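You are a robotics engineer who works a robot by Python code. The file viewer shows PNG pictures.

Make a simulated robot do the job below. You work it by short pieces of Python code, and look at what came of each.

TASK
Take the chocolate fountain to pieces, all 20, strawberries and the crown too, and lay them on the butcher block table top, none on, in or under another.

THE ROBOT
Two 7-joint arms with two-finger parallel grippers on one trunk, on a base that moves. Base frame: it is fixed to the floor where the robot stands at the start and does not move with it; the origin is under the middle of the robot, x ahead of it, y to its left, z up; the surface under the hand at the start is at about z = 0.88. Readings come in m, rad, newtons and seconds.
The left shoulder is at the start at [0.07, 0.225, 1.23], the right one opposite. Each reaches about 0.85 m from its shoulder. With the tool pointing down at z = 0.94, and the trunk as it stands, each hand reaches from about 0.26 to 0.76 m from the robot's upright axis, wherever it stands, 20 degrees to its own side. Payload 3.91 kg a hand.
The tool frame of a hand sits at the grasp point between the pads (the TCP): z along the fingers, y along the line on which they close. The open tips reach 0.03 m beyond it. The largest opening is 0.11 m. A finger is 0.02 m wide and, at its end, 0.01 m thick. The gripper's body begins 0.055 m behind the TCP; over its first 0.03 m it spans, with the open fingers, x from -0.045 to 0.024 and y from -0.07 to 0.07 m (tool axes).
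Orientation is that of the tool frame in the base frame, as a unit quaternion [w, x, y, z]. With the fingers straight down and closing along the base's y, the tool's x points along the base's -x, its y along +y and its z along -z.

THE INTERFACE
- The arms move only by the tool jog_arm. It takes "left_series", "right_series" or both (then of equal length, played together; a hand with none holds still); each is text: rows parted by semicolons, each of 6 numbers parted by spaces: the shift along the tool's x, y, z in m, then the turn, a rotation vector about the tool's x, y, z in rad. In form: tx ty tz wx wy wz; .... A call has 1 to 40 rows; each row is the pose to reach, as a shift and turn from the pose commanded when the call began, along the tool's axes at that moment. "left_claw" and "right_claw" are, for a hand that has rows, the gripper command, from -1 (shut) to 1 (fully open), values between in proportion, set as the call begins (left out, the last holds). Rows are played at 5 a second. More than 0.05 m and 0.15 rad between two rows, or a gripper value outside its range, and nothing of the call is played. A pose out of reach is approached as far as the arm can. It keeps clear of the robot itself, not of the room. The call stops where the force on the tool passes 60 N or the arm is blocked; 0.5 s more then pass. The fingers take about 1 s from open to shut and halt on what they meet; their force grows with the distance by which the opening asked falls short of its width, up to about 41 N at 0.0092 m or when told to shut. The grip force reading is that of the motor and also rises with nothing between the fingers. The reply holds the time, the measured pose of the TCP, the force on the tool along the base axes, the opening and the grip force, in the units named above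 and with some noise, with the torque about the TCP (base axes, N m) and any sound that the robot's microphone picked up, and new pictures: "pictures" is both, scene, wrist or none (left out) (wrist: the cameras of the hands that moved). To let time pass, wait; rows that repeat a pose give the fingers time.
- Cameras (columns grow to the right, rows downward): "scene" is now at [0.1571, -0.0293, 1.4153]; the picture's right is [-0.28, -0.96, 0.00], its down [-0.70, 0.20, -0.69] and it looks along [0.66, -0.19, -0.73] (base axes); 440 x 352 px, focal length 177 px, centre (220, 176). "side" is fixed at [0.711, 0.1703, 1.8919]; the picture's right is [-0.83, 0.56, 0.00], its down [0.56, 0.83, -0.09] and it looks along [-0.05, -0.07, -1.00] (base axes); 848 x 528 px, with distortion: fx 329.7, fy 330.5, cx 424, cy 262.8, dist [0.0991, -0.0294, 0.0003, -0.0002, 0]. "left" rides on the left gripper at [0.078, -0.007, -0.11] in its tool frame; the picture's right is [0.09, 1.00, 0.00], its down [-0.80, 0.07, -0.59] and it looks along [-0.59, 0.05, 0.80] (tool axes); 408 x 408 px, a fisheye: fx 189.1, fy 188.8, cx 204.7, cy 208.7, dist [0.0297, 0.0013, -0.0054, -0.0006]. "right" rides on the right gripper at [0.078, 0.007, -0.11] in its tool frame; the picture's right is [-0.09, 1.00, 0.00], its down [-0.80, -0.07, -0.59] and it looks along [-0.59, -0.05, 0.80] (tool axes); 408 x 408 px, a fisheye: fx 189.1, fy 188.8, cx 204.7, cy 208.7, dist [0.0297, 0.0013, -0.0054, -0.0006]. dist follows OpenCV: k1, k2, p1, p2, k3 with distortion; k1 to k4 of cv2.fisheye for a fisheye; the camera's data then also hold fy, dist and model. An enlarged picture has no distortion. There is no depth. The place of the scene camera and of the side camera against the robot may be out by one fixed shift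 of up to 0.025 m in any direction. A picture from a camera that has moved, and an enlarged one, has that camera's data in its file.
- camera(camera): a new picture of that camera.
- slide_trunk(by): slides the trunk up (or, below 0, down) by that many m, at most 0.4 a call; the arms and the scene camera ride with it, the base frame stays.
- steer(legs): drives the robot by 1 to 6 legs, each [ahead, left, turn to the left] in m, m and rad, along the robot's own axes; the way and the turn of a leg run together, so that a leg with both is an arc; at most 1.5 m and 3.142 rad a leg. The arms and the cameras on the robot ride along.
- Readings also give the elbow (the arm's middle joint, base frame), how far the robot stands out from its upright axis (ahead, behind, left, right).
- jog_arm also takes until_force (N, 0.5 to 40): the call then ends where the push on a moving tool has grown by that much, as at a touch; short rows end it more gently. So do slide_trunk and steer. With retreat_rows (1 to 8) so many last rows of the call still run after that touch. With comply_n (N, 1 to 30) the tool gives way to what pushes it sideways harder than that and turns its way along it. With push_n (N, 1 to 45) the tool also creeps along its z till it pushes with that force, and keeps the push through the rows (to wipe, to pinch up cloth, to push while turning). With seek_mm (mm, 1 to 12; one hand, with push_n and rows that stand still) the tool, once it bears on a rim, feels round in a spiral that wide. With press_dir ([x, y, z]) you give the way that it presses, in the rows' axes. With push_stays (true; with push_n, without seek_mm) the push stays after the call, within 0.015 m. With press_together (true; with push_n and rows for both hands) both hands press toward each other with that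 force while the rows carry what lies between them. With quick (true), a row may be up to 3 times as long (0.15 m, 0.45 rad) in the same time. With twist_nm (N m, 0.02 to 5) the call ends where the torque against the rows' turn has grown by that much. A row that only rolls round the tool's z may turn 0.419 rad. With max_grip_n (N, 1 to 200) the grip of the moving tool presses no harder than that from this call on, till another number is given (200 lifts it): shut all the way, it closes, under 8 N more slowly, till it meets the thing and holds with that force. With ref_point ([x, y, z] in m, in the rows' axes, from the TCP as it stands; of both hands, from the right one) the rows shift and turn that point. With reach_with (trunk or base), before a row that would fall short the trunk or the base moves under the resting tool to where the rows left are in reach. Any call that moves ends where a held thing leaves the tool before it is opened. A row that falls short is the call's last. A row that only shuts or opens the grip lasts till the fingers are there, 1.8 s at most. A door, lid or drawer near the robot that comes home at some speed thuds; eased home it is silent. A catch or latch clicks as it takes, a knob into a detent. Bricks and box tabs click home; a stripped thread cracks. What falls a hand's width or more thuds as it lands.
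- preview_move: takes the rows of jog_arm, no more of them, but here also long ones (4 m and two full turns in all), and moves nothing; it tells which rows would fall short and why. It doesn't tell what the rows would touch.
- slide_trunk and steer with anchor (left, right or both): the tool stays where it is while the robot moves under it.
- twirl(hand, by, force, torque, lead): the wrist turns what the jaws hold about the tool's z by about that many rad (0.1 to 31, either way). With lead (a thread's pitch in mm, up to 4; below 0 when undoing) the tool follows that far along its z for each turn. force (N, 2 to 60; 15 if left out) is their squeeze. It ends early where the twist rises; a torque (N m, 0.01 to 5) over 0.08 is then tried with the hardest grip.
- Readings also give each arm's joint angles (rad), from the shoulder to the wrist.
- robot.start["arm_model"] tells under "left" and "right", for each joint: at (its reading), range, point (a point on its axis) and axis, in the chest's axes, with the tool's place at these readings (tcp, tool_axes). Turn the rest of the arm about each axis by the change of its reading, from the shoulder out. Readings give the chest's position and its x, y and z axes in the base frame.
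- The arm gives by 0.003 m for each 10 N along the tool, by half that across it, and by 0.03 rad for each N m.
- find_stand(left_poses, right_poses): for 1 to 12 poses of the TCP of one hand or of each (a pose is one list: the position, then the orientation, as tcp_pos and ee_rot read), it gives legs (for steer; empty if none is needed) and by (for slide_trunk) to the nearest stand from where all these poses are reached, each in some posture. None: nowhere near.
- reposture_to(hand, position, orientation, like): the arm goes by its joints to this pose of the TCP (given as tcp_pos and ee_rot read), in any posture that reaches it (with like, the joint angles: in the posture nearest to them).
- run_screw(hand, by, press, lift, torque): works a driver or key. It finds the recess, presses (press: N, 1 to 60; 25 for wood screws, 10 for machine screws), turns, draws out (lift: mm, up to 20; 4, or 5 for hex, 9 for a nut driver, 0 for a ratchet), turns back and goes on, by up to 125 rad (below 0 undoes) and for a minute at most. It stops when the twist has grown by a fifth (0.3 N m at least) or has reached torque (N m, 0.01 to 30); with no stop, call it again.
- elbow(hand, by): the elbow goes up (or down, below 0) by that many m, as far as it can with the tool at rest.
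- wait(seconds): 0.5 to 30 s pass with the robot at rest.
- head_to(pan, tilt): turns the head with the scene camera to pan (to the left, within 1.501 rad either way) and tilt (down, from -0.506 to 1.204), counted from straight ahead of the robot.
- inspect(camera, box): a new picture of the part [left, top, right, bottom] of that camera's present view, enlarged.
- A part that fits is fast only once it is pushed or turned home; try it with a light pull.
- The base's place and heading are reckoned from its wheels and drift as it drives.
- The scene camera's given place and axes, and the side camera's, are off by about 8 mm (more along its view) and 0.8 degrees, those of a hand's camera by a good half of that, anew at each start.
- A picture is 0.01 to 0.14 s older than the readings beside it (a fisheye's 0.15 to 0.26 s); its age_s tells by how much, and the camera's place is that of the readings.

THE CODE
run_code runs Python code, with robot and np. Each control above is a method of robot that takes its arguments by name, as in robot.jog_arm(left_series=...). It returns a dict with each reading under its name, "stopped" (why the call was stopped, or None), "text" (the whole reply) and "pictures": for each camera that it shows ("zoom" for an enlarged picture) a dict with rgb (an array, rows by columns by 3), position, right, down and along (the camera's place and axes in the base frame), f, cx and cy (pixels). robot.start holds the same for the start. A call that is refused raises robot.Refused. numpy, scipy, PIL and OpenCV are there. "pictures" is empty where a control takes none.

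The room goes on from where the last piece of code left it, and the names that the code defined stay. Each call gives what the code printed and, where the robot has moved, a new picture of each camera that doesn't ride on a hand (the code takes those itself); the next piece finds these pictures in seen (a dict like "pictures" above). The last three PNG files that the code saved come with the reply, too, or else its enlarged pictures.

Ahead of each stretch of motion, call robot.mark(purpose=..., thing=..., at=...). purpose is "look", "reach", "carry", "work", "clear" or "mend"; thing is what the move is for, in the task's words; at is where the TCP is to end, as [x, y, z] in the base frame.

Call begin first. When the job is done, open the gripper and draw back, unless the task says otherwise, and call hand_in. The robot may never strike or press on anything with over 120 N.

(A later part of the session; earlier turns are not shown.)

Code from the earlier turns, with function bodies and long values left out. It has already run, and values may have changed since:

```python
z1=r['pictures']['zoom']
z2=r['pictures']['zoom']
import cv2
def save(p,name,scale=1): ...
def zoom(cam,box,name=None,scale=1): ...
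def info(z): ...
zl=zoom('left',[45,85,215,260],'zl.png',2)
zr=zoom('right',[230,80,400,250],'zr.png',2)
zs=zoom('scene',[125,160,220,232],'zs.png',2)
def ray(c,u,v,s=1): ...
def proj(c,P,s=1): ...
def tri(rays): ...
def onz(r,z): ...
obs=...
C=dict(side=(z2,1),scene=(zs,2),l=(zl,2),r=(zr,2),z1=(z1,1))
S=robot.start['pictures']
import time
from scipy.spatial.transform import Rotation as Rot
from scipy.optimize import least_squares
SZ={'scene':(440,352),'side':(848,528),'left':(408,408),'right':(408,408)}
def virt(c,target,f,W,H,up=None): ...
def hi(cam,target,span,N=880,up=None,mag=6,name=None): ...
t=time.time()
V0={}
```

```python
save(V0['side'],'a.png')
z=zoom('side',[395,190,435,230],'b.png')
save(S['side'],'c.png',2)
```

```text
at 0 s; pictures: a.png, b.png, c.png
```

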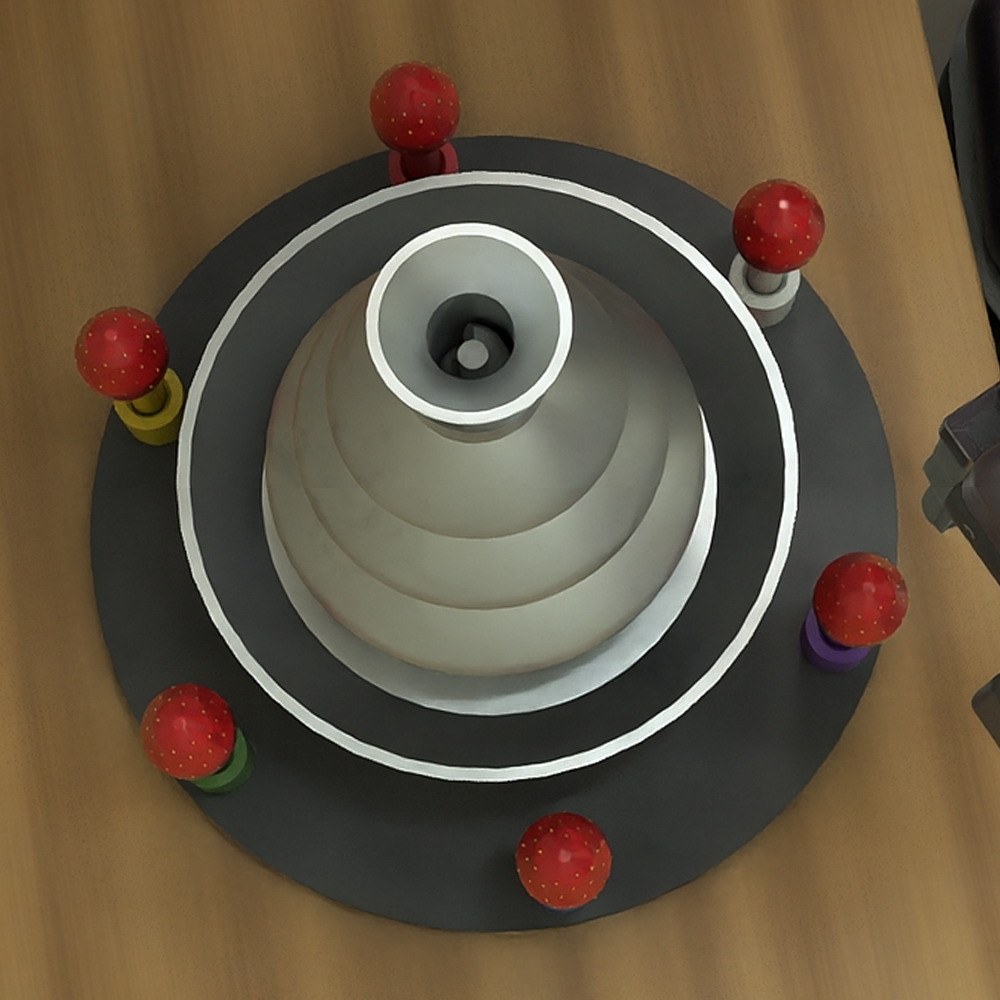

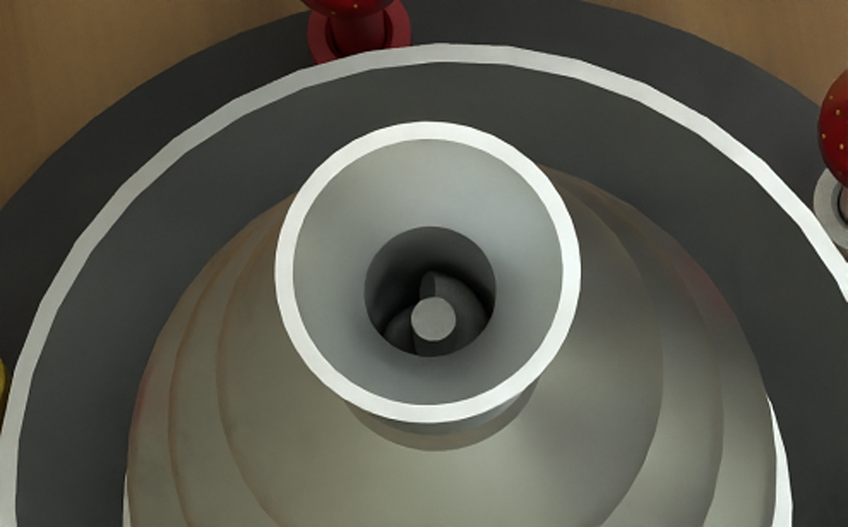

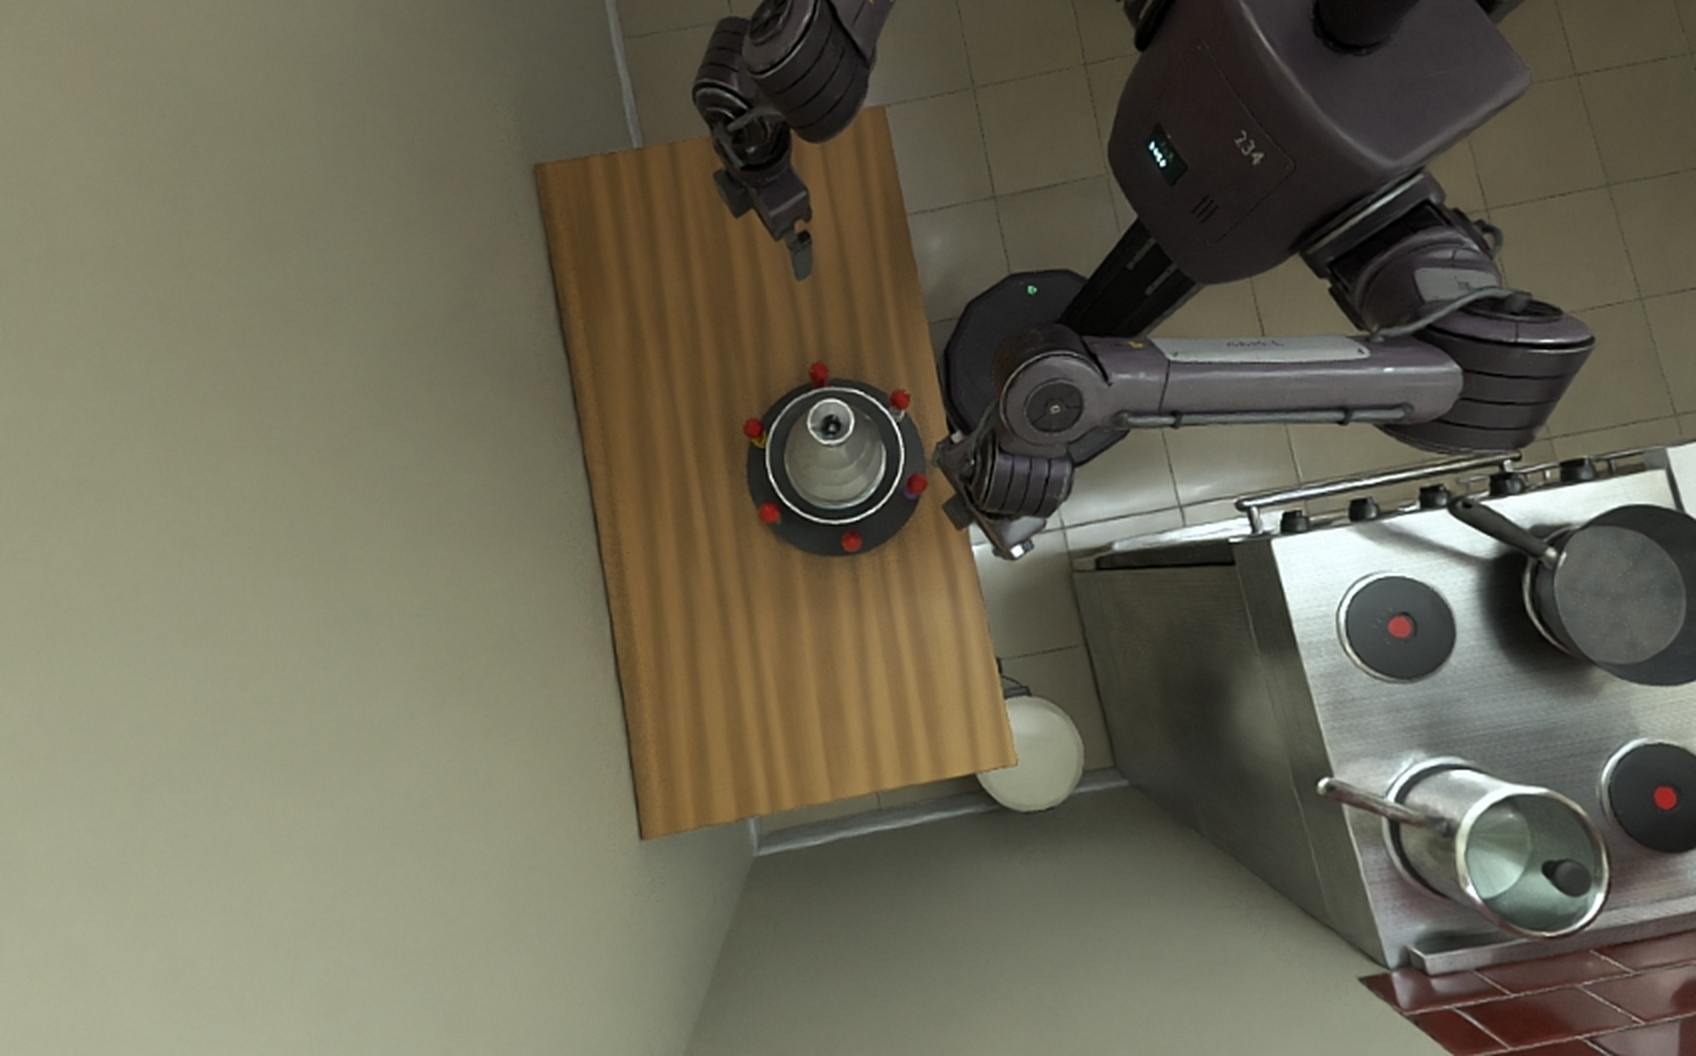

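```python
def Rq(q): return Rot.from_quat([q[1],q[2],q[3],q[0]]).as_matrix()
def qR(R):
    q=Rot.from_matrix(R).as_quat(); return [q[3],q[0],q[1],q[2]]
st=robot.start
def corr(v,e,src=None):
    """apply mount error e (3 shift, 3 turn, in the source camera's axes)"""
    src=src or v.get('src',v)
    A=np.stack([src['right'],src['down'],src['along']],1)
    dR=Rot.from_rotvec(A@e[3:]).as_matrix()
    o=dict(v); o['position']=np.array(v['position'])+A@e[:3]
    for k in('right','down','along'): o[k]=dR@np.array(v[k])
    return o
TH=np.linspace(0,2*np.pi,181)
def circ(c,r): return np.stack([c[0]+r*np.cos(TH),c[1]+r*np.sin(TH),np.full_like(TH,c[2])],1)
def circ_res(v,c,r,uv):
    # signed distance in px from the projected circle
    out=[]
    for u in uv:
        p=onz(ray(v,*u),c[2]); d=p[:2]-c[:2]; n=np.linalg.norm(d); t=d/n
        q=np.array([c[0]+r*t[0],c[1]+r*t[1],c[2]]); tt=np.array([-t[1],t[0],0])
        a,b=proj(v,[q,q+tt*1e-4]); w=(b-a)/np.linalg.norm(b-a)
        out.append((u[0]-a[0])*w[1]-(u[1]-a[1])*w[0])
    return out
views=dict(scene=V0['scene'],left=V0['left'],right=V0['right'],side=V0['side'],side0=dict(S['side'],cam='side'),scene0=dict(S['scene'],cam='scene'))
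PT={'bW':dict(scene=(506,829),left=(751,735),right=(242,762),side=(779,227)),
'bP':dict(scene=(205,699),left=(438,872),right=(233,505),side=(860,600)),
'bB':dict(scene=(233,478),left=(192,668),side=(563,861)),
'bY':dict(scene=(742,466),side=(122,354)),
'bR':dict(scene=(792,683),left=(741,478),right=(577,876),side=(415,107)),
'bG':dict(left=(273,434),side=(188,732)),
'sW':dict(scene=(506,936),left=(720,794),right=(270,836),side=(764,283)),
'sR':dict(scene=(772,795),right=(567,939),side=(423,164)),
'sY':dict(right=(776,744),side=(148,398)),
'sP':dict(scene=(225,809),left=(447,920)),
'cFL':dict(scene=(134,115),side0=(320.3,419.3)),
'cFR':dict(left=(922,95),side0=(266.8,82.3),scene0=(303,144)),
'cNL':dict(right=(146,200),side0=(508.3,382.3),scene0=(23,220)),
'cNR':dict(side0=(442.3,52.8),scene0=(342,258))}
CI={'crown':(1.16,0.025,dict(scene=[(409,110),(574,110),(492,70),(492,150)],left=[(580,122),(485,67),(485,177)],right=[(411,117),(607,117),(509,67),(509,164)],side=[(366,323),(573,323),(470,222),(470,425)])),
'col1top':(1.12,0.02,dict(scene=[(431,219),(553,219),(492,251)],left=[(550,245),(487,291)],right=[(440,240),(576,240),(508,279)])),
'col1bot':(1.10,0.02,dict(scene=[(492,284),(434,254),(551,254)],left=[(487,328),(547,285)],right=[(508,317),(442,276),(574,276)])),
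't1':(1.08,0.042,dict(scene=[(371,315),(613,315),(492,386)],left=[(614,350),(487,444)],right=[(376,345),(638,345),(507,433)],side=[(327,388),(628,388),(478,539)])),
't2':(1.04,0.055,dict(scene=[(342,425),(644,425),(492,516)],left=[(640,455),(487,567)],right=[(349,455),(661,455),(505,562)],side=[(293,420),(669,420),(481,609)])),
't3':(1.0,0.066,dict(scene=[(317,535),(671,535),(493,646)],left=[(658,545),(487,679),(315,545)],right=[(330,555),(504,682)],side=[(266,455),(705,455),(486,676)])),
'bowl':(0.98,0.095,dict(scene=[(242,585),(747,585),(494,756)],left=[(247,580),(726,580),(487,785)],right=[(258,590),(503,793)],side=[(177,476),(799,476),(488,171),(488,782)])),
'floor':(0.95,0.07,dict(scene=[(311,625),(678,625)],left=[(318,605),(656,605),(487,754)],right=[(329,625),(503,770)],side=[(262,490),(717,490),(490,715)])),
'redbot':(0.885,0.08,dict(scene=[(299,755),(692,755),(400,868)],left=[(500,840)],right=[(500,869)])),
'plate':(0.885,0.135,dict(scene=[(166,765),(824,765)],left=[(200,720),(775,700),(487,977)],right=[(202,730),(802,750)],side=[(91,535),(898,535),(495,135)]))}
TL=(np.array(st['left_tcp_pos']),Rq(st['left_ee_rot'])); TR=(np.array(st['right_tcp_pos']),Rq(st['right_ee_rot']))
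cams=['scene','side','left','right']; pk=list(PT); ck=list(CI)
def unpack(x):
    E={c:x[6*i:6*i+6] for i,c in enumerate(cams)}; sh=x[24:27]; i=27
    P={k:x[i+3*j:i+3*j+3] for j,k in enumerate(pk)}; i+=3*len(pk)
    Cc={k:x[i+4*j:i+4*j+4] for j,k in enumerate(ck)}; i+=4*len(ck)
    return E,sh,P,Cc,x[i:]
def cv(v,E,sh):
    o=corr(v,E[v['cam']])
    if v['cam'] in('scene','side'): o['position']=o['position']+sh
    return o
def res(x,verbose=False):
    E,sh,P,Cc,ex=unpack(x); r=[]
    VV={k:cv(v,E,sh) for k,v in views.items()}
    for c in cams:
        s=(0.005,0.008) if c in('scene','side') else (0.0028,0.0045)
        r+=list(E[c][:3]/s[0])+list(E[c][3:]/s[1])
    r+=list(sh/0.012)
    for k,o in PT.items():
        for vn,uv in o.items():
            d=proj(VV[vn],P[k])[0]-uv; r+=list(d/(0.8 if vn[-1]=='0' else 2.0))
            if verbose: print(k,vn,np.round(d,1))
    for k,(_,_,o) in CI.items():
        for vn,uv in o.items():
            d=circ_res(VV[vn],Cc[k][:3],Cc[k][3],uv); r+=list(np.array(d)/1.5)
            if verbose: print(k,vn,np.round(d,1))
        r+=list((Cc[k][:2]-ex[:2])/0.0007)
    for k in('cFL','cFR','cNL','cNR'): r.append((P[k][2]-ex[2])/0.0005)
    r.append((ex[2]-0.88)/0.006)
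    r.append((Cc['plate'][2]-ex[2]-0.005)/0.002); r.append((Cc['plate'][2]-Cc['redbot'][2])/0.0005)
    for k in 'WPBYRG': r.append((P['b'+k][2]-ex[3])/0.0005)
    for k in 'WPYR': r.append((P['s'+k][2]-ex[4])/0.0003)
    w,zt=ex[5:7]; r+=[(w-0.009)/0.002,(zt-0.03)/0.0015]
    for vn,T,p,uv in [('left',TL,[w,-.055,zt],(398,629)),('left',TL,[-w,-.055,zt],(328,566)),('right',TR,[w,.055,zt],(695,771)),('right',TR,[-w,.055,zt],(787,712)),('scene',TL,[w,-.055,zt],(80,293))]:
        d=proj(VV[vn],T[0]+T[1]@p)[0]-uv; r+=list(d/6.)
        if verbose: print('finger',vn,np.round(d,1))
    return np.array(r)
x0=[0]*27
for k in pk: x0+=list(tri([ray(views[v],*uv) for v,uv in PT[k].items()])[0])
for k in ck: x0+=[0.632,0.015,CI[k][0],CI[k][1]]
x0+=[0.632,0.015,0.88,0.97,0.91,0.009,0.03]
sol=least_squares(res,np.array(x0,float),x_scale=0.003,loss='soft_l1')
E,sh,P,Cc,ex=unpack(sol.x); res(sol.x,True)
print(sol.cost,E,sh,ex,sep='\n')
for k in P: print(k,P[k],np.linalg.norm(P[k][:2]-ex[:2]).round(4))
for k in Cc: print(k,Cc[k])
cov=np.linalg.inv(sol.jac.T@sol.jac); print(np.sqrt(np.diag(cov))[-7:])
```

```text
bW scene [ 0.1 -0.3]
bW left [ 0.3 -0.7]
bW right [-0.3 -0.9]
bW side [ 0.4 -0.4]
bP scene [-0.6  0.7]
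bP left [ 0.2 -5. ]
bP right [0.2 1.1]
bP side [1.4 1.1]
bB scene [1.3 0.8]
bB left [-0.4  0.6]
bB side [-0.1  0.4]
bY scene [-0.5  0.3]
bY side [-0.3 -0.2]
bR scene [0.9 0.7]
bR left [0.4 0.2]
bR right [ 0.3 -3.2]
bR side [ 0.1 -0.5]
bG left [3.  0.3]
bG side [-0.2  1.3]
sW scene [-0.3 -0.2]
sW left [-1.5  3.2]
sW right [ 1.8 -0. ]
sW side [ 0.1 -4.3]
sR scene [ 1.2 -1.4]
sR right [-0.3  0.8]
sR side [0.9 1.1]
sY right [-0.5 -0.6]
sY side [-0.4 -0.5]
sP scene [-0.9  1.3]
sP left [-0.2 -1.5]
cFL scene [ 0.6 -1.5]
cFL side0 [0.9 0. ]
cFR left [-0.5 -1.4]
cFR side0 [ 0.5 -0.1]
cFR scene0 [0.1 0.1]
cNL right [ 1.7 -0.5]
cNL side0 [ 0.2 -0.5]
cNL scene0 [-0.3  0.6]
cNR side0 [ 0.3 -0.3]
cNR scene0 [-0.2 -0.2]
crown scene [ 0.5  0.2 -0.9  0.3]
crown left [ 0.4  0.1 -0.1]
crown right [ 0.   0.5 -0.1 -0.9]
crown side [ 0.1  0.2 -0.7 -0.7]
col1top scene [-0.4 -0.3 -1. ]
col1top left [0.  0.1]
col1top right [0.5 0.  0.7]
col1bot scene [0.2 0.8 0.4]
col1bot left [-0.7  0.3]
col1bot right [ 0.2 -0.3 -0.8]
t1 scene [-0.5  0.8  0.5]
t1 left [-0.2  0. ]
t1 right [-0.  -1.1 -0.8]
t1 side [0.6 0.3 0.1]
t2 scene [-0.3  0.7 -0.7]
t2 left [-0.6  0.4]
t2 right [-0.2  0.1  0.2]
t2 side [-0.5  0.5  0.2]
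t3 scene [-0.  -0.2  0.3]
t3 left [-0.8 -0.8  0.8]
t3 right [0.6 0.5]
t3 side [ 0.1  0.1 -0.5]
bowl scene [-0.1 -0.9 -2. ]
bowl left [-0.2 -0.2  1.1]
bowl right [-0.2  1.1]
bowl side [ 0.5 -0.   0.1 -0.1]
floor scene [0.2 0. ]
floor left [0.1 0.1 0.5]
floor right [ 0.2 -0.2]
floor side [ 0.2 -0.7 -0.2]
redbot scene [ 0.3 -0.3  0.3]
redbot left [-0.6]
redbot right [0.2]
plate scene [-0.3 -0.1]
plate left [-0.1  1.   0.9]
plate right [0.2 0.2]
plate side [ 0.4 -0.7 -1.3]
finger left [1.5 2.4]
finger left [2.  1.7]
finger right [ 3.3 -0.5]
finger right [ 1.5 -2.4]
finger scene [-4.9 -3.9]
27.963770686439567
{'scene': array([ 0.0042, -0.0006,  0.0032,  0.0058, -0.0028,  0.0039]), 'side': array([ 0.0024,  0.0042, -0.0046, -0.001 , -0.0014, -0.0057]), 'left': array([-0.001 ,  0.0001, -0.0035, -0.0024, -0.0037, -0.0023]), 'right': array([ 0.0051,  0.0034,  0.0005, -0.0028, -0.002 , -0.001 ])}
[0.0114 0.0022 0.0127]
[0.639  0.0152 0.877  0.9764 0.9128 0.0094 0.0309]
bW [ 0.5156 -0.0007  0.9762] 0.1244
bP [0.5633 0.1139 0.9765] 0.1244
bB [0.6866 0.1297 0.9766] 0.124
bY [ 0.7144 -0.083   0.9764] 0.1238
bR [ 0.591  -0.0997  0.9763] 0.1245
bG [0.7621 0.0317 0.9765] 0.1242
sW [ 0.5164 -0.0005  0.9128] 0.1236
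sR [ 0.591  -0.0992  0.9128] 0.1241
sY [ 0.7146 -0.0829  0.9128] 0.1238
sP [0.5631 0.1138 0.9128] 0.1245
cFL [1.18   0.3181 0.8769] 0.62
cFR [ 0.7695 -0.6496  0.877 ] 0.6775
cNL [0.6605 0.5389 0.877 ] 0.5242
cNR [ 0.2491 -0.4289  0.877 ] 0.591
crown [0.6392 0.0152 1.1779 0.026 ]
col1top [0.6392 0.0152 1.1387 0.02  ]
col1bot [0.6394 0.0152 1.1254 0.0198]
t1 [0.6391 0.0152 1.1004 0.0418]
t2 [0.6389 0.0151 1.056  0.0548]
t3 [0.6389 0.0152 1.0058 0.0676]
bowl [0.6387 0.0152 0.984  0.098 ]
floor [0.6388 0.0152 0.9546 0.0737]
redbot [0.639  0.0151 0.8885 0.0847]
plate [0.6387 0.0152 0.8885 0.1396]
[0.0011 0.0007 0.0034 0.002  0.0023 0.0006 0.0016]
at 0 s; pictures: none, as the robot has not moved
```

```python
CAL={c:E[c].copy() for c in cams}; SH=sh.copy()
def cal(v,cam=None):
    v=dict(v); 
    if cam: v['cam']=cam
    return cv(v,CAL,SH)
AM=robot.start['arm_model']
def fk(h,q,full=False):
    m=AM[h]; R=np.eye(3); t=np.zeros(3); pts=[];axs=[]
    for i in range(7):
        a=np.array(m['axis'][i]); a/=np.linalg.norm(a); p=np.array(m['point'][i])
        pts.append(R@p+t); axs.append(R@a)
        th=q[i]-m['at'][i]; K=np.array([[0,-a[2],a[1]],[a[2],0,-a[0]],[-a[1],a[0],0]])
        Ri=np.eye(3)+np.sin(th)*K+(1-np.cos(th))*K@K
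        t=t+R@(p-Ri@p); R=R@Ri
    P=R@np.array(m['tcp'])+t; RR=R@np.array(m['tool_axes']).T
    return (P,RR,np.array(pts),np.array(axs)) if full else (P,RR)
def ik(h,P,R,q0,it=60,center=0.0):
    lo,hi_=np.array(AM[h]['range']).T; q=np.array(q0,float)
    for k in range(it):
        p,r,pts,axs=fk(h,q,True)
        e=np.r_[P-p,0.25*Rot.from_matrix(R@r.T).as_rotvec()]
        if np.linalg.norm(e)<2e-4: break
        J=np.r_[np.cross(axs,p-pts).T,0.25*axs.T]
        free=np.ones(7,bool)
        for _ in range(3):
            Jf=J*free; dq=Jf.T@np.linalg.solve(Jf@Jf.T+4e-4*np.eye(6),e)
            bad=((q<=lo+0.0051)&(dq<0))|((q>=hi_-0.0051)&(dq>0))
            if not bad.any(): break
            free&=~bad
        dq*=min(1,0.4/(np.abs(dq).max()+1e-9)); q=np.clip(q+dq,lo+0.005,hi_-0.005)
    return q,np.linalg.norm(e)
for h in('left','right'):
    p,r,pts,axs=fk(h,AM[h]['at'],True); print(h,np.linalg.norm(np.diff(pts,axis=0),axis=1),np.linalg.norm(pts[3]-pts[1]),np.linalg.norm(pts[5]-pts[3]),np.linalg.norm(p-pts[5]))
n=P['cFL']-P['cNL']+P['cFR']-P['cNR']; n[2]=0; n/=np.linalg.norm(n); tv=np.array([-n[1],n[0],0]); print(n,np.degrees(np.arctan2(n[1],n[0])))
uv=lambda p:(round(float(np.dot(p[:2],n[:2])),3),round(float(np.dot(p[:2],tv[:2])),3))
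for k in P: print(k,uv(P[k]))
print('axis',uv(ex))
sd=cal(S['side'],'side')
for nm,px,z in [('stove top front corner',(1272,540),0.9),('stove top front right',(1668,470),0.9),('stove bottom corner',(1072,565),0.0),('handle',(1243,503),0.78),('handle2',(1520,457),0.78),('pan handle',(1455,503),0.98),('pot handle',(1322,787),1.05),('base edge',(944,370),0.2),('wall',(755,853),0.0),('wall',(640,148),0.0)]:
    print(nm,uv(onz(ray(sd,*px,2),z)))
z=zoom('scene',[20,210,360,352],'a.png',2)
```

```text
left [0.07   0.0899 0.211  0.2857 0.075  0.055 ] 0.3006388032174157 0.30317607095547633 0.19000852612448738
right [0.07   0.09   0.2109 0.2857 0.075  0.055 ] 0.30060881557266417 0.3031719973876216 0.19000760511095338
[ 0.9205 -0.3908  0.    ] -23.00353809713674
bW (0.475, 0.201)
bP (0.474, 0.325)
bB (0.581, 0.388)
bY (0.69, 0.203)
bR (0.583, 0.139)
bG (0.689, 0.327)
sW (0.475, 0.201)
sR (0.583, 0.14)
sY (0.69, 0.203)
sP (0.474, 0.325)
cFL (0.962, 0.754)
cFR (0.962, -0.297)
cNL (0.397, 0.754)
cNR (0.397, -0.297)
axis (0.582, 0.264)
stove top front corner (-0.033, 0.495)
stove top front right (-0.587, 0.496)
stove bottom corner (-0.041, 0.508)
handle (-0.077, 0.432)
handle2 (-0.514, 0.439)
pan handle (-0.223, 0.485)
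pot handle (0.08, 0.786)
base edge (0.246, -0.06)
wall (0.981, 1.111)
wall (0.966, -0.931)
at 0 s; pictures: a.png
```

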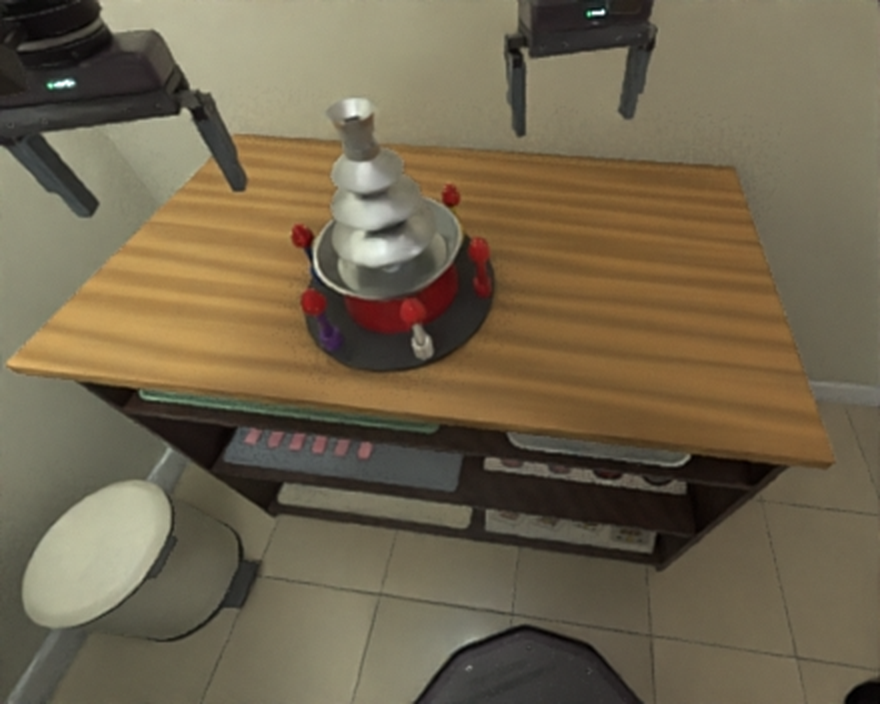

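```python
r=robot.preview_move(right_series='0 0 0.2 0 0 0; 0.1 0 0.2 0 0.8 0; 0.1 0 -0.3 0 0.8 0')
print(r['text']); print({k:v for k,v in r.items() if k!='text'})
print(robot.start['text'])
```

```text
right hand would fall short: row 2, 3 (row 2: joint 3, 5 at its end (1 is at the shoulder); short by 0.032 m and 0.279 rad; no clear posture reaches the last pose from here; it does with the base 0.212 m ahead and -0.212 to the left and the trunk moved by 0.15; with reach_with the robot looks for a place from which the rows are in reach)
{'stopped': None, 'right hand would fall short': 'row 2, 3 (row 2: joint 3, 5 at its end (1 is at the shoulder); short by 0.032 m and 0.279 rad; no clear posture reaches the last pose from here; it does with the base 0.212 m ahead and -0.212 to the left and the trunk moved by 0.15; with reach_with the robot looks for a place from which the rows are in reach)', 'pictures': {}}
time_s: 0.0
left_tcp_pos: [0.5574, 0.1797, 1.1954]
left_ee_rot: [0.0, 0.0, 1.0, 0.0]
left_ft_force: [-1.1, 0.3, 0.5]
left_ft_torque: [-0.03, 0.03, 0.03]
left_width: 0.1101
left_finger_force: 0.0
left_joint angles: [2.414, 0.279, -2.314, 1.26, -1.461, 0.883, 2.288]
left_elbow: [0.2778, 0.2949, 1.4391]
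right_tcp_pos: [0.5687, -0.2089, 1.1987]
right_ee_rot: [0.0, -0.001, 1.0, 0.0]
right_ft_force: [-0.7, -0.1, -0.1]
right_ft_torque: [0.02, 0.01, -0.04]
right_width: 0.11
right_finger_force: 0.1
right_joint angles: [2.416, 0.281, -2.396, 1.199, -1.461, 0.916, 2.189]
right_elbow: [0.273, -0.2919, 1.4394]
trunk travel left (down, up): [-0.725, 0.215]
robot x, y, heading: [-0.0008, -0.0015, -0.0]
stands out: [0.62, 0.265, 0.374, 0.375]
chest position: [0.0058, 0.0003, 1.2292]
chest axes: [[1.0, 0.0, -0.0047], [0.0, 1.0, 0.0001], [0.0047, -0.0001, 1.0]]
head pan, tilt: [-0.283, 0.812]
at 0 s; pictures: scene, side
```

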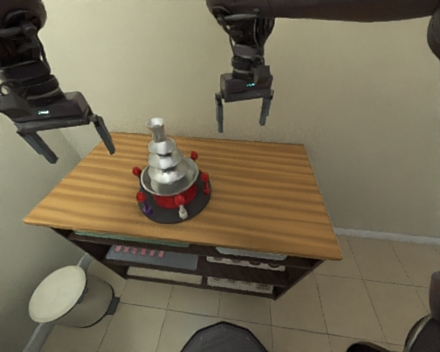

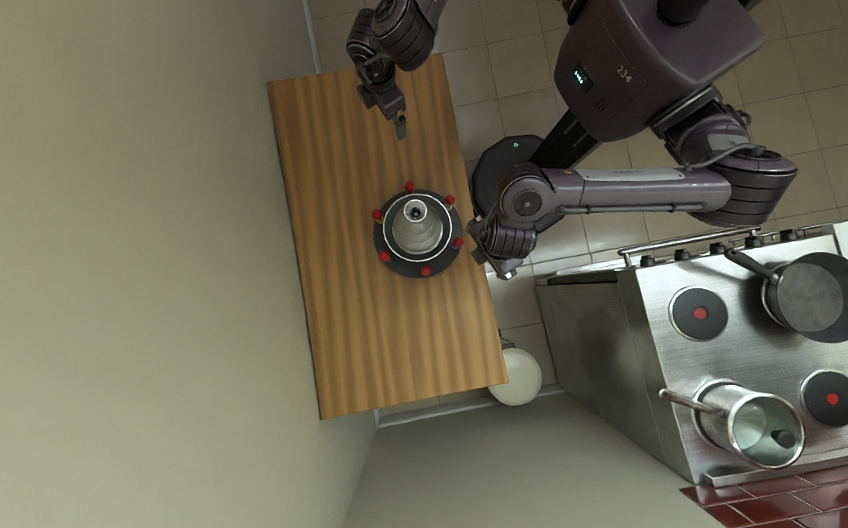

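```python
R0m=np.diag([-1.,1,-1])
def ori(yaw=0,tilt=0,roll=0):
    return Rot.from_euler('z',yaw,degrees=True).as_matrix()@Rot.from_euler('y',-tilt,degrees=True).as_matrix()@R0m@Rot.from_euler('z',roll,degrees=True).as_matrix()
rng=np.random.default_rng(0)
def sols(h,Pc,R,N=30):
    lo,hi_=np.array(AM[h]['range']).T; out=[]
    for i in range(N):
        q,e=ik(h,Pc,R,lo+(hi_-lo)*rng.random(7))
        if e<1e-3: out.append(q)
    return out
def margin(h,q):
    lo,hi_=np.array(AM[h]['range']).T; return np.minimum(q-lo,hi_-q).min()
ch=np.array([0.006,0,1.329])
def show(h,p,R,label=''):
    s=sols(h,np.array(p)-ch,R,40)
    s=[q for q in s if q[2]<0.3] 
    print(label,h,p,len(s))
    s.sort(key=lambda q:fk(h,q,True)[2][3][2])
    for q in s[::max(1,len(s)//4)]+s[-1:]: print('   ',np.round(q,2),'elbow',np.round(fk(h,q,True)[2][3]+ch,2),round(margin(h,q),2))
show('left',[0.497,0.094,1.19],ori(0,0),'crown')
show('left',[0.6,0.4,0.92],ori(0,0),'table')
show('right',[0.497,0.094,1.05],ori(40,55),'t3')
show('right',[0.497,0.094,1.25],ori(40,55),'t3up')
show('right',[0.7,-0.25,0.93],ori(0,55),'t3 place')
show('right',[0.497,0.094,1.33],ori(50,80),'tube up')
show('right',[0.39,0.03,0.99],ori(0,0),'W')
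```

```text
crown left [0.497, 0.094, 1.19] 3
    [ 2.09  0.4  -1.89  1.6  -1.46  0.48  2.72] elbow [0.32 0.32 1.47] 0.01
    [ 2.19  0.37 -2.03  1.63 -1.33  0.57  2.76] elbow [0.31 0.32 1.49] 0.14
    [ 2.33  0.3  -2.22  1.67 -1.12  0.68  2.85] elbow [0.29 0.3  1.52] 0.15
    [ 2.33  0.3  -2.22  1.67 -1.12  0.68  2.85] elbow [0.29 0.3  1.52] 0.15
table left [0.6, 0.4, 0.92] 15
    [ 0.62  0.19  0.25  1.    0.04 -1.65 -0.35] elbow [0.26 0.29 1.1 ] 0.36
    [ 0.63  0.2   0.3   0.98 -0.25 -1.64 -0.11] elbow [0.26 0.29 1.1 ] 0.36
    [ 1.12  0.53 -0.8   0.41 -1.38 -0.62  1.24] elbow [0.32 0.36 1.23] 0.09
    [ 1.28  0.56 -1.5   0.5  -1.32 -0.05  1.5 ] elbow [0.33 0.37 1.26] 0.15
    [ 1.41  0.57 -1.95  0.64 -1.18  0.28  1.72] elbow [0.33 0.37 1.28] 0.29
    [ 1.55  0.55 -2.35  0.79 -0.94  0.51  1.99] elbow [0.33 0.37 1.31] 0.21
t3 right [0.497, 0.094, 1.05] 15
    [ 0.03 -0.08 -0.56  1.92 -0.16 -1.03  0.02] elbow [ 0.1  -0.19  1.03] 0.33
    [ 0.26  0.19 -0.74  1.91 -0.32 -0.98  0.54] elbow [ 0.16 -0.27  1.05] 0.59
    [-0.16 -0.39 -0.46  1.92  0.07 -1.04 -0.55] elbow [ 0.05 -0.1   1.06] 0.01
    [-0.16 -0.4  -0.45  1.92  0.07 -1.04 -0.56] elbow [ 0.05 -0.1   1.06] 0.01
    [ 0.37  0.28 -0.83  1.91 -0.37 -0.95  0.72] elbow [ 0.19 -0.29  1.06] 0.6
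    [ 1.49  0.43 -1.92  1.91 -0.31 -0.73  1.89] elbow [ 0.35 -0.33  1.3 ] 0.6
t3up right [0.497, 0.094, 1.25] 17
    [ 0.38 -0.32 -0.61  2.05  0.28 -1.59 -0.31] elbow [ 0.19 -0.12  1.08] 0.08
    [ 0.33 -0.4  -0.46  2.05 -0.28 -1.59  0.07] elbow [ 0.18 -0.1   1.08] 0.01
    [ 1.18  0.23 -0.85  1.93 -1.46 -0.82  2.06] elbow [ 0.35 -0.28  1.23] 0.01
    [ 1.8   0.44 -1.51  2.   -0.98 -0.47  2.35] elbow [ 0.34 -0.34  1.4 ] 0.48
    [ 2.37  0.3  -2.09  2.04 -0.53 -0.27  2.66] elbow [ 0.28 -0.3   1.53] 0.34
    [ 2.37  0.3  -2.09  2.04 -0.53 -0.27  2.66] elbow [ 0.28 -0.3   1.53] 0.34
t3 place right [0.7, -0.25, 0.93] 16
    [ 0.35 -0.16  0.28  1.27 -0.04 -0.64 -0.3 ] elbow [ 0.19 -0.18  1.06] 0.24
    [ 0.46  0.5  -0.59  1.27 -0.11 -0.58  0.81] elbow [ 0.21 -0.36  1.1 ] 0.9
    [ 0.56  0.6  -0.8   1.27 -0.11 -0.57  1.01] elbow [ 0.22 -0.38  1.12] 1.0
    [ 1.21  0.72 -1.86  1.27 -0.07 -0.51  1.82] elbow [ 0.29 -0.41  1.24] 0.7
    [ 1.55  0.52 -2.49  1.27 -0.02 -0.5   2.34] elbow [ 0.34 -0.36  1.31] 0.08
tube up right [0.497, 0.094, 1.33] 13
    [ 0.48 -0.39 -0.17  2.06 -1.22 -1.08  0.79] elbow [ 0.22 -0.11  1.09] 0.01
    [ 0.74  0.16 -0.49  2.09 -0.98 -0.81  1.23] elbow [ 0.29 -0.26  1.12] 0.42
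    [ 1.32  0.62 -1.11  2.13 -0.57 -0.58  1.67] elbow [ 0.32 -0.38  1.28] 0.39
    [ 1.58  0.68 -1.39  2.13 -0.43 -0.54  1.81] elbow [ 0.32 -0.4   1.34] 0.38
    [ 2.46  0.45 -2.3   2.14  0.09 -0.48  2.29] elbow [ 0.25 -0.34  1.54] 0.26
    [ 2.46  0.45 -2.3   2.14  0.09 -0.48  2.29] elbow [ 0.25 -0.34  1.54] 0.26
W right [0.39, 0.03, 0.99] 5
    [ 1.86  0.02 -2.13  1.76 -0.98  0.19 -3.  ] elbow [ 0.36 -0.21  1.41] 0.0
    [ 1.86  0.02 -2.13  1.76 -0.98  0.19 -3.  ] elbow [ 0.36 -0.21  1.41] 0.0
    [ 1.86  0.02 -2.13  1.76 -0.98  0.19 -3.  ] elbow [ 0.36 -0.21  1.41] 0.0
    [ 1.87  0.01 -2.14  1.76 -0.97  0.2  -2.99] elbow [ 0.36 -0.21  1.41] 0.01
    [ 2.27 -0.35 -2.56  1.83 -0.26  0.4  -2.61] elbow [ 0.29 -0.11  1.5 ] 0.0
    [ 2.27 -0.35 -2.56  1.83 -0.26  0.4  -2.61] elbow [ 0.29 -0.11  1.5 ] 0.0
at 0 s; pictures: none, as the robot has not moved
```

```python
def rep(r,h=None):
    print('t',r['time_s'],'stopped',r['stopped'])
    for a in(['left','right'] if h is None else [h]):
        print(' ',a,np.round(r[a+'_tcp_pos'],4),'F',r[a+'_ft_force'],'T',r[a+'_ft_torque'],'w',r[a+'_width'],'g',r[a+'_finger_force'],'q',np.round(r[a+'_joint angles'],2))
    for k in r:
        if 'sound' in k or 'heard' in k or 'short' in k or 'mean' in k: print('  ',k,r[k])
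robot.mark(purpose='reach',thing='crown of the chocolate fountain',at=[0.72,0.07,1.295])
r=robot.slide_trunk(by=0.10); rep(r)
r=robot.steer(legs=[[0.118,0.151,-0.4015]]); print(r['text'])
r=robot.head_to(pan=0.08,tilt=0.95); print(r['text']); LAST=r
```

```text
t 1.8 stopped None
  left [0.558  0.1777 1.2944] F [-0.1, -0.4, -0.4] T [0.03, -0.01, 0.05] w 0.1101 g 0.0 q [ 2.41  0.28 -2.31  1.26 -1.46  0.88  2.29]
  right [ 0.5691 -0.2079  1.2963] F [0.6, -0.1, 0.5] T [-0.01, 0.01, -0.02] w 0.11 g 0.0 q [ 2.41  0.28 -2.4   1.2  -1.46  0.92  2.19]
time_s: 4.0
left_tcp_pos: [0.7297, 0.0736, 1.2963]
left_ee_rot: [-0.001, 0.198, 0.98, 0.001]
left_ft_force: [0.8, -1.0, -0.1]
left_ft_torque: [0.03, 0.02, -0.02]
left_width: 0.1101
left_finger_force: 0.1
left_joint angles: [2.414, 0.279, -2.314, 1.262, -1.463, 0.883, 2.286]
left_elbow: [0.5104, 0.2895, 1.5376]
right_tcp_pos: [0.59, -0.2878, 1.2972]
right_ee_rot: [-0.001, 0.197, 0.98, 0.001]
right_ft_force: [-0.4, 1.1, -0.2]
right_ft_torque: [0.0, 0.01, 0.03]
right_width: 0.11
right_finger_force: 0.0
right_joint angles: [2.416, 0.281, -2.398, 1.201, -1.463, 0.918, 2.189]
right_elbow: [0.2863, -0.2573, 1.544]
trunk travel left (down, up): [-0.825, 0.115]
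robot x, y, heading: [0.1477, 0.1207, -0.397]
stands out: [0.622, 0.265, 0.375, 0.375]
chest position: [0.1515, 0.1223, 1.3296]
chest axes: [[0.9221, -0.3868, -0.0059], [0.3868, 0.9222, -0.0004], [0.0056, -0.0019, 1.0]]
head pan, tilt: [-0.283, 0.812]
time_s: 5.2
left_tcp_pos: [0.7284, 0.0738, 1.2951]
left_ee_rot: [0.0, 0.198, 0.98, 0.001]
left_ft_force: [-0.3, -0.6, -0.7]
left_ft_torque: [0.01, 0.01, 0.0]
left_width: 0.1101
left_finger_force: 0.1
left_joint angles: [2.414, 0.279, -2.316, 1.26, -1.463, 0.885, 2.286]
left_elbow: [0.5104, 0.2895, 1.5376]
right_tcp_pos: [0.5886, -0.2882, 1.2975]
right_ee_rot: [0.0, 0.197, 0.98, 0.001]
right_ft_force: [-0.2, -0.8, 0.1]
right_ft_torque: [0.02, 0.04, -0.01]
right_width: 0.11
right_finger_force: 0.0
right_joint angles: [2.416, 0.281, -2.398, 1.199, -1.463, 0.918, 2.187]
right_elbow: [0.2863, -0.2573, 1.544]
trunk travel left (down, up): [-0.825, 0.115]
robot x, y, heading: [0.1477, 0.1207, -0.397]
stands out: [0.621, 0.265, 0.374, 0.375]
chest position: [0.1509, 0.1229, 1.3299]
chest axes: [[0.9221, -0.387, -0.0049], [0.387, 0.9221, 0.0001], [0.0045, -0.002, 1.0]]
head pan, tilt: [0.082, 0.949]
at 5 s; pictures: scene, side
```

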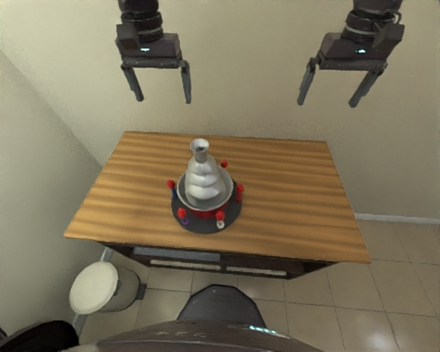

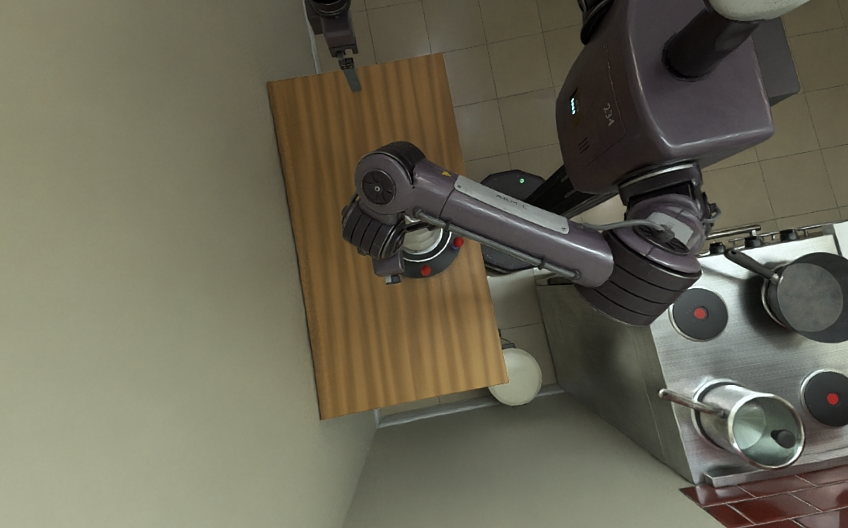

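```python
t=time.time()
AX=ex[:2].copy()
V1={}
V1['scene']=hi('scene',[*AX,1.0],0.38,1000,up=[0,0,1],mag=3.5)
V1['left']=hi('left',[*AX,1.0],0.36,1000,up=n,mag=2.5)
V1['right']=hi('right',[*AX,1.02],0.40,1000,up=[0,0,1],mag=3)
print(time.time()-t)
def overlay(v,name,circles=(),points=(),calib=True,T=None):
    c=cal(v) if calib else v; im=v['rgb'].copy()
    for cc in circles:
        pts=circ(cc[:3],cc[3])
        if T: pts=T(pts)
        for p in proj(c,pts)[::3]: cv2.circle(im,(int(round(p[0])),int(round(p[1]))),1,(0,255,0),-1)
    for p in points:
        p=proj(c,T(p[None]) if T else p)[0]; cv2.drawMarker(im,(int(round(p[0])),int(round(p[1]))),(0,255,255),cv2.MARKER_CROSS,10,1)
    save(im,name)
for k,nm in zip(V1,'abc'): overlay(V1[k],nm+'.png',[Cc[c] for c in('crown','bowl','plate')],[P[p] for p in P if p[0] in 'bs'])
```

```text
58.545246601104736
at 5 s; pictures: a.png, b.png, c.png
```

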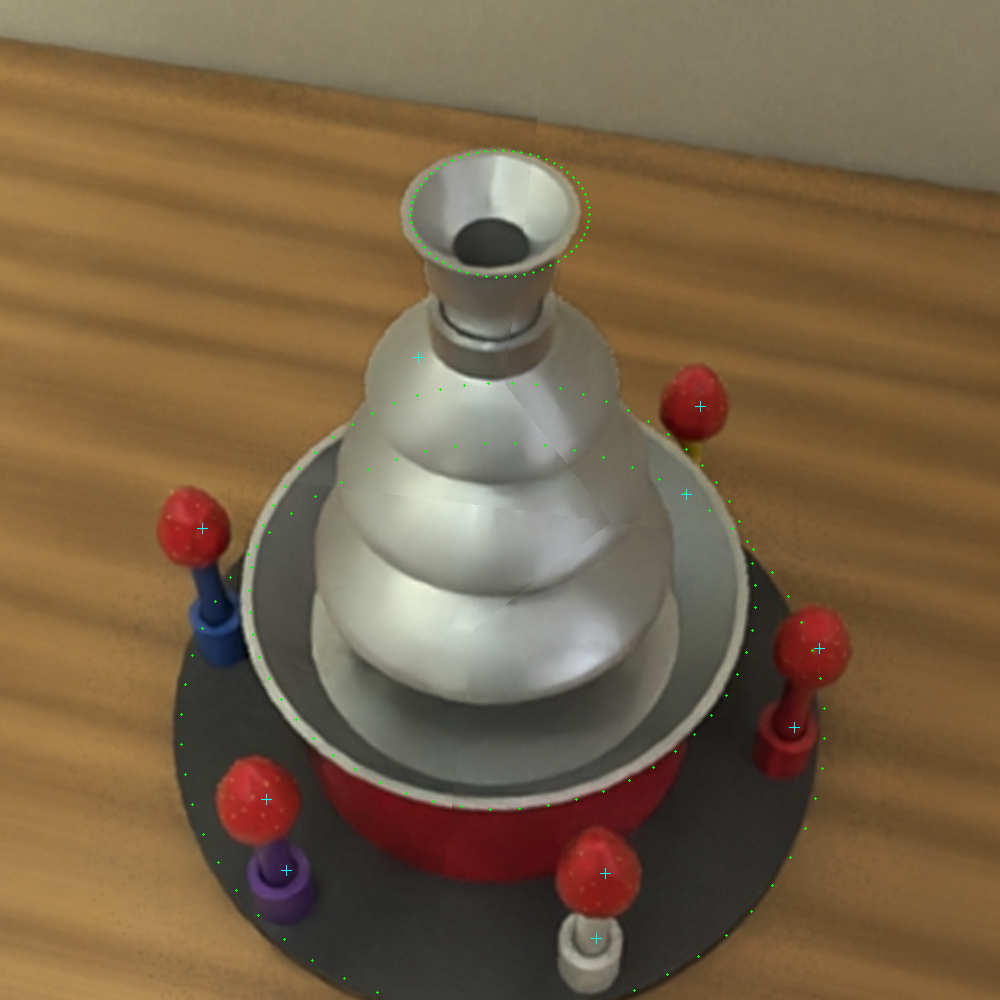

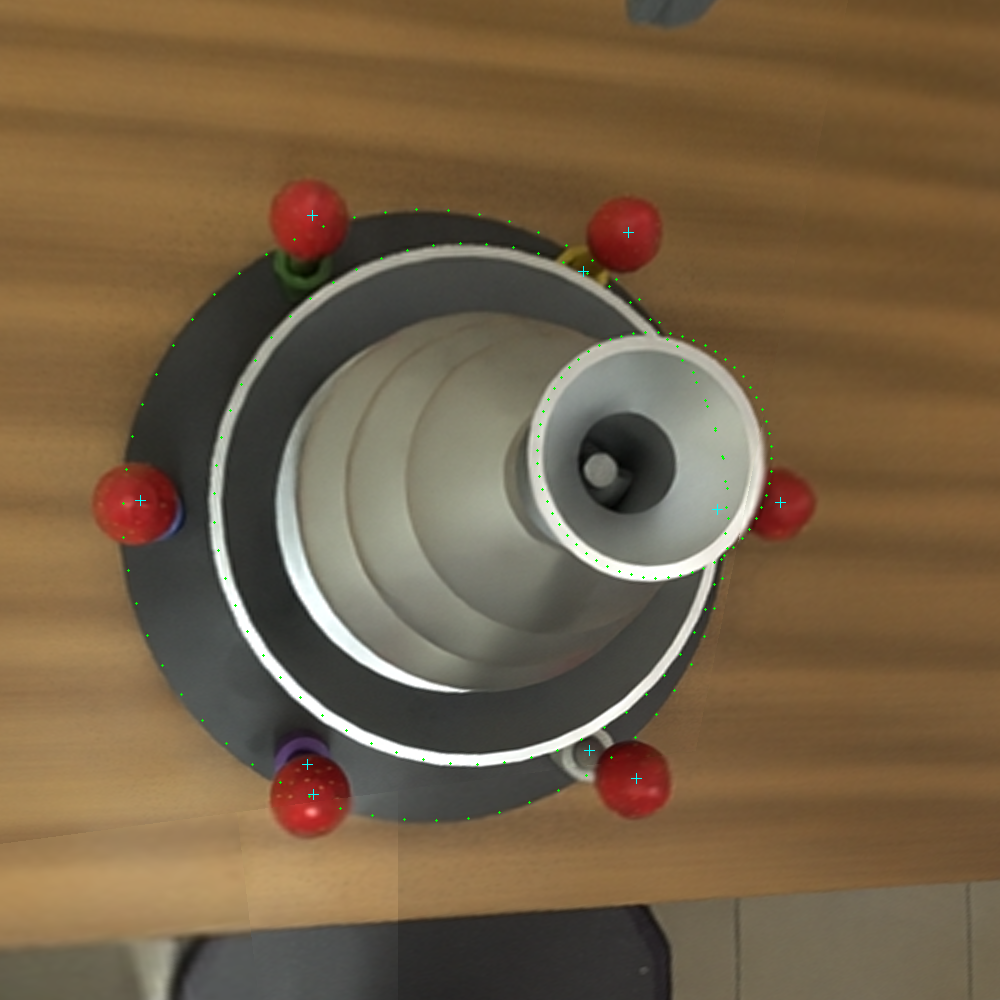

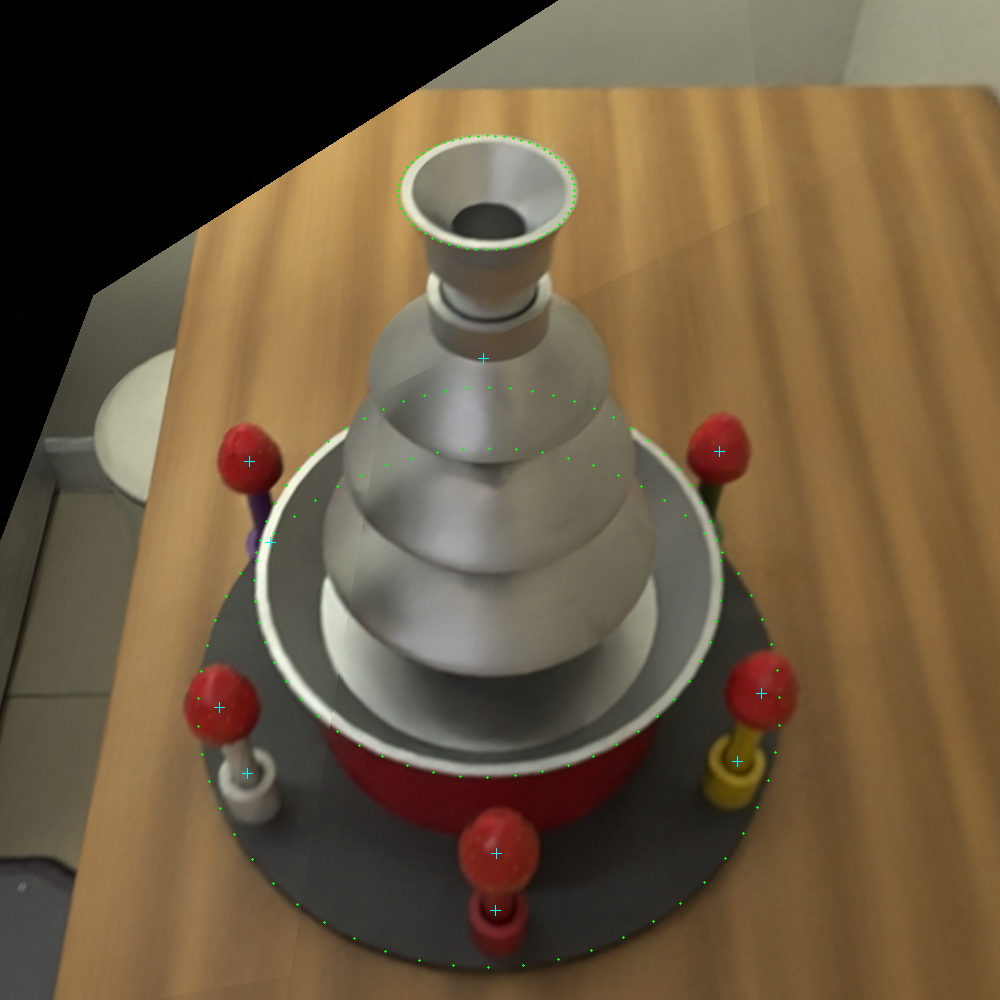

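```python
views.update(scene1=V1['scene'],left1=V1['left'],right1=V1['right'])
for k,uv_ in dict(B=(194,530),P=(258,802),W=(599,875),R=(812,648),Y=(694,405)).items(): PT['b'+k]['scene1']=uv_
for k,uv_ in dict(G=(309,218),Y=(625,235),B=(136,503),P=(310,797),W=(634,780)).items(): PT['b'+k]['left1']=uv_
for k,uv_ in dict(P=(250,461),G=(719,452),W=(222,707),R=(499,853),Y=(762,693)).items(): PT['b'+k]['right1']=uv_
CI['crown'][2].update(scene1=[(401,210),(582,210),(492,149),(492,277)],left1=[(529,457),(767,457),(648,334),(648,582)],right1=[(399,191),(577,191),(488,135),(488,249)])
CI['bowl'][2].update(scene1=[(241,600),(750,595),(495,811)],left1=[(209,505),(468,245),(468,767)],right1=[(255,580),(722,580),(489,777)])
CI['plate'][2].update(left1=[(123,470),(425,210),(425,823)],right1=[(489,968)])
ODO=np.zeros(3); B1=np.array([0.1477,0.1207,0])
def cv(v,E,sh,odo=None):
    o=corr(v,E[v['cam']])
    if v['cam']=='side': o['position']=o['position']+sh
    if v['cam']=='scene': o['position']=o['position']+(Rot.from_euler('z',-0.397).apply(sh) if v.get('moved') and SHROT else sh)
    if v.get('moved') and v['cam']!='side':
        Rz=Rot.from_euler('z',ODO[2]).as_matrix()
        o['position']=Rz@(o['position']-B1)+B1+[ODO[0],ODO[1],0]
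        for k in('right','down','along'): o[k]=Rz@o[k]
    return o
for k in V1: V1[k]['moved']=True
def res2(x):
    ODO[:]=x[-3:]
    return np.r_[res(x[:-3]),x[-3]/0.004,x[-2]/0.004,x[-1]/0.01]
out={}
for SHROT in(True,False):
    s=least_squares(res2,np.r_[sol.x,0,0,0],x_scale=0.003,loss='soft_l1',max_nfev=25); out[SHROT]=s
    E_,sh_,P_,C_,ex_=unpack(s.x[:-3]); print(SHROT,s.cost,s.x[-3:],ex_,sh_,E_,C_['crown'],sep='\n')
```

```text
True
38.256725929251076
[-0.0003  0.001  -0.0024]
[0.639  0.0154 0.8788 0.977  0.9139 0.0094 0.0306]
[0.0063 0.0024 0.0118]
{'scene': array([ 0.0015, -0.0042,  0.0078,  0.0075, -0.0018,  0.0041]), 'side': array([-0.0016,  0.0076, -0.003 ,  0.0001, -0.0017, -0.0057]), 'left': array([-0.0016, -0.    , -0.002 , -0.003 , -0.0043, -0.0029]), 'right': array([ 0.0051,  0.0033,  0.0013, -0.0028,  0.0004, -0.0006])}
[0.6393 0.0156 1.1777 0.0261]
False
40.94438090610072
[ 0.0004 -0.0007 -0.0025]
[0.6377 0.0154 0.8781 0.9766 0.9131 0.0096 0.0319]
[0.0074 0.0017 0.0112]
{'scene': array([ 0.0034, -0.0032,  0.0017,  0.0061, -0.003 ,  0.0038]), 'side': array([-0.0009,  0.0077, -0.0092,  0.0003,  0.0004, -0.0055]), 'left': array([-0.0004, -0.0001, -0.0048, -0.0011, -0.004 , -0.002 ]), 'right': array([ 0.0036,  0.0033, -0.0012, -0.0002,  0.0007, -0.    ])}
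[0.6382 0.0155 1.1785 0.0263]
at 5 s; pictures: none, as the robot has not moved
```

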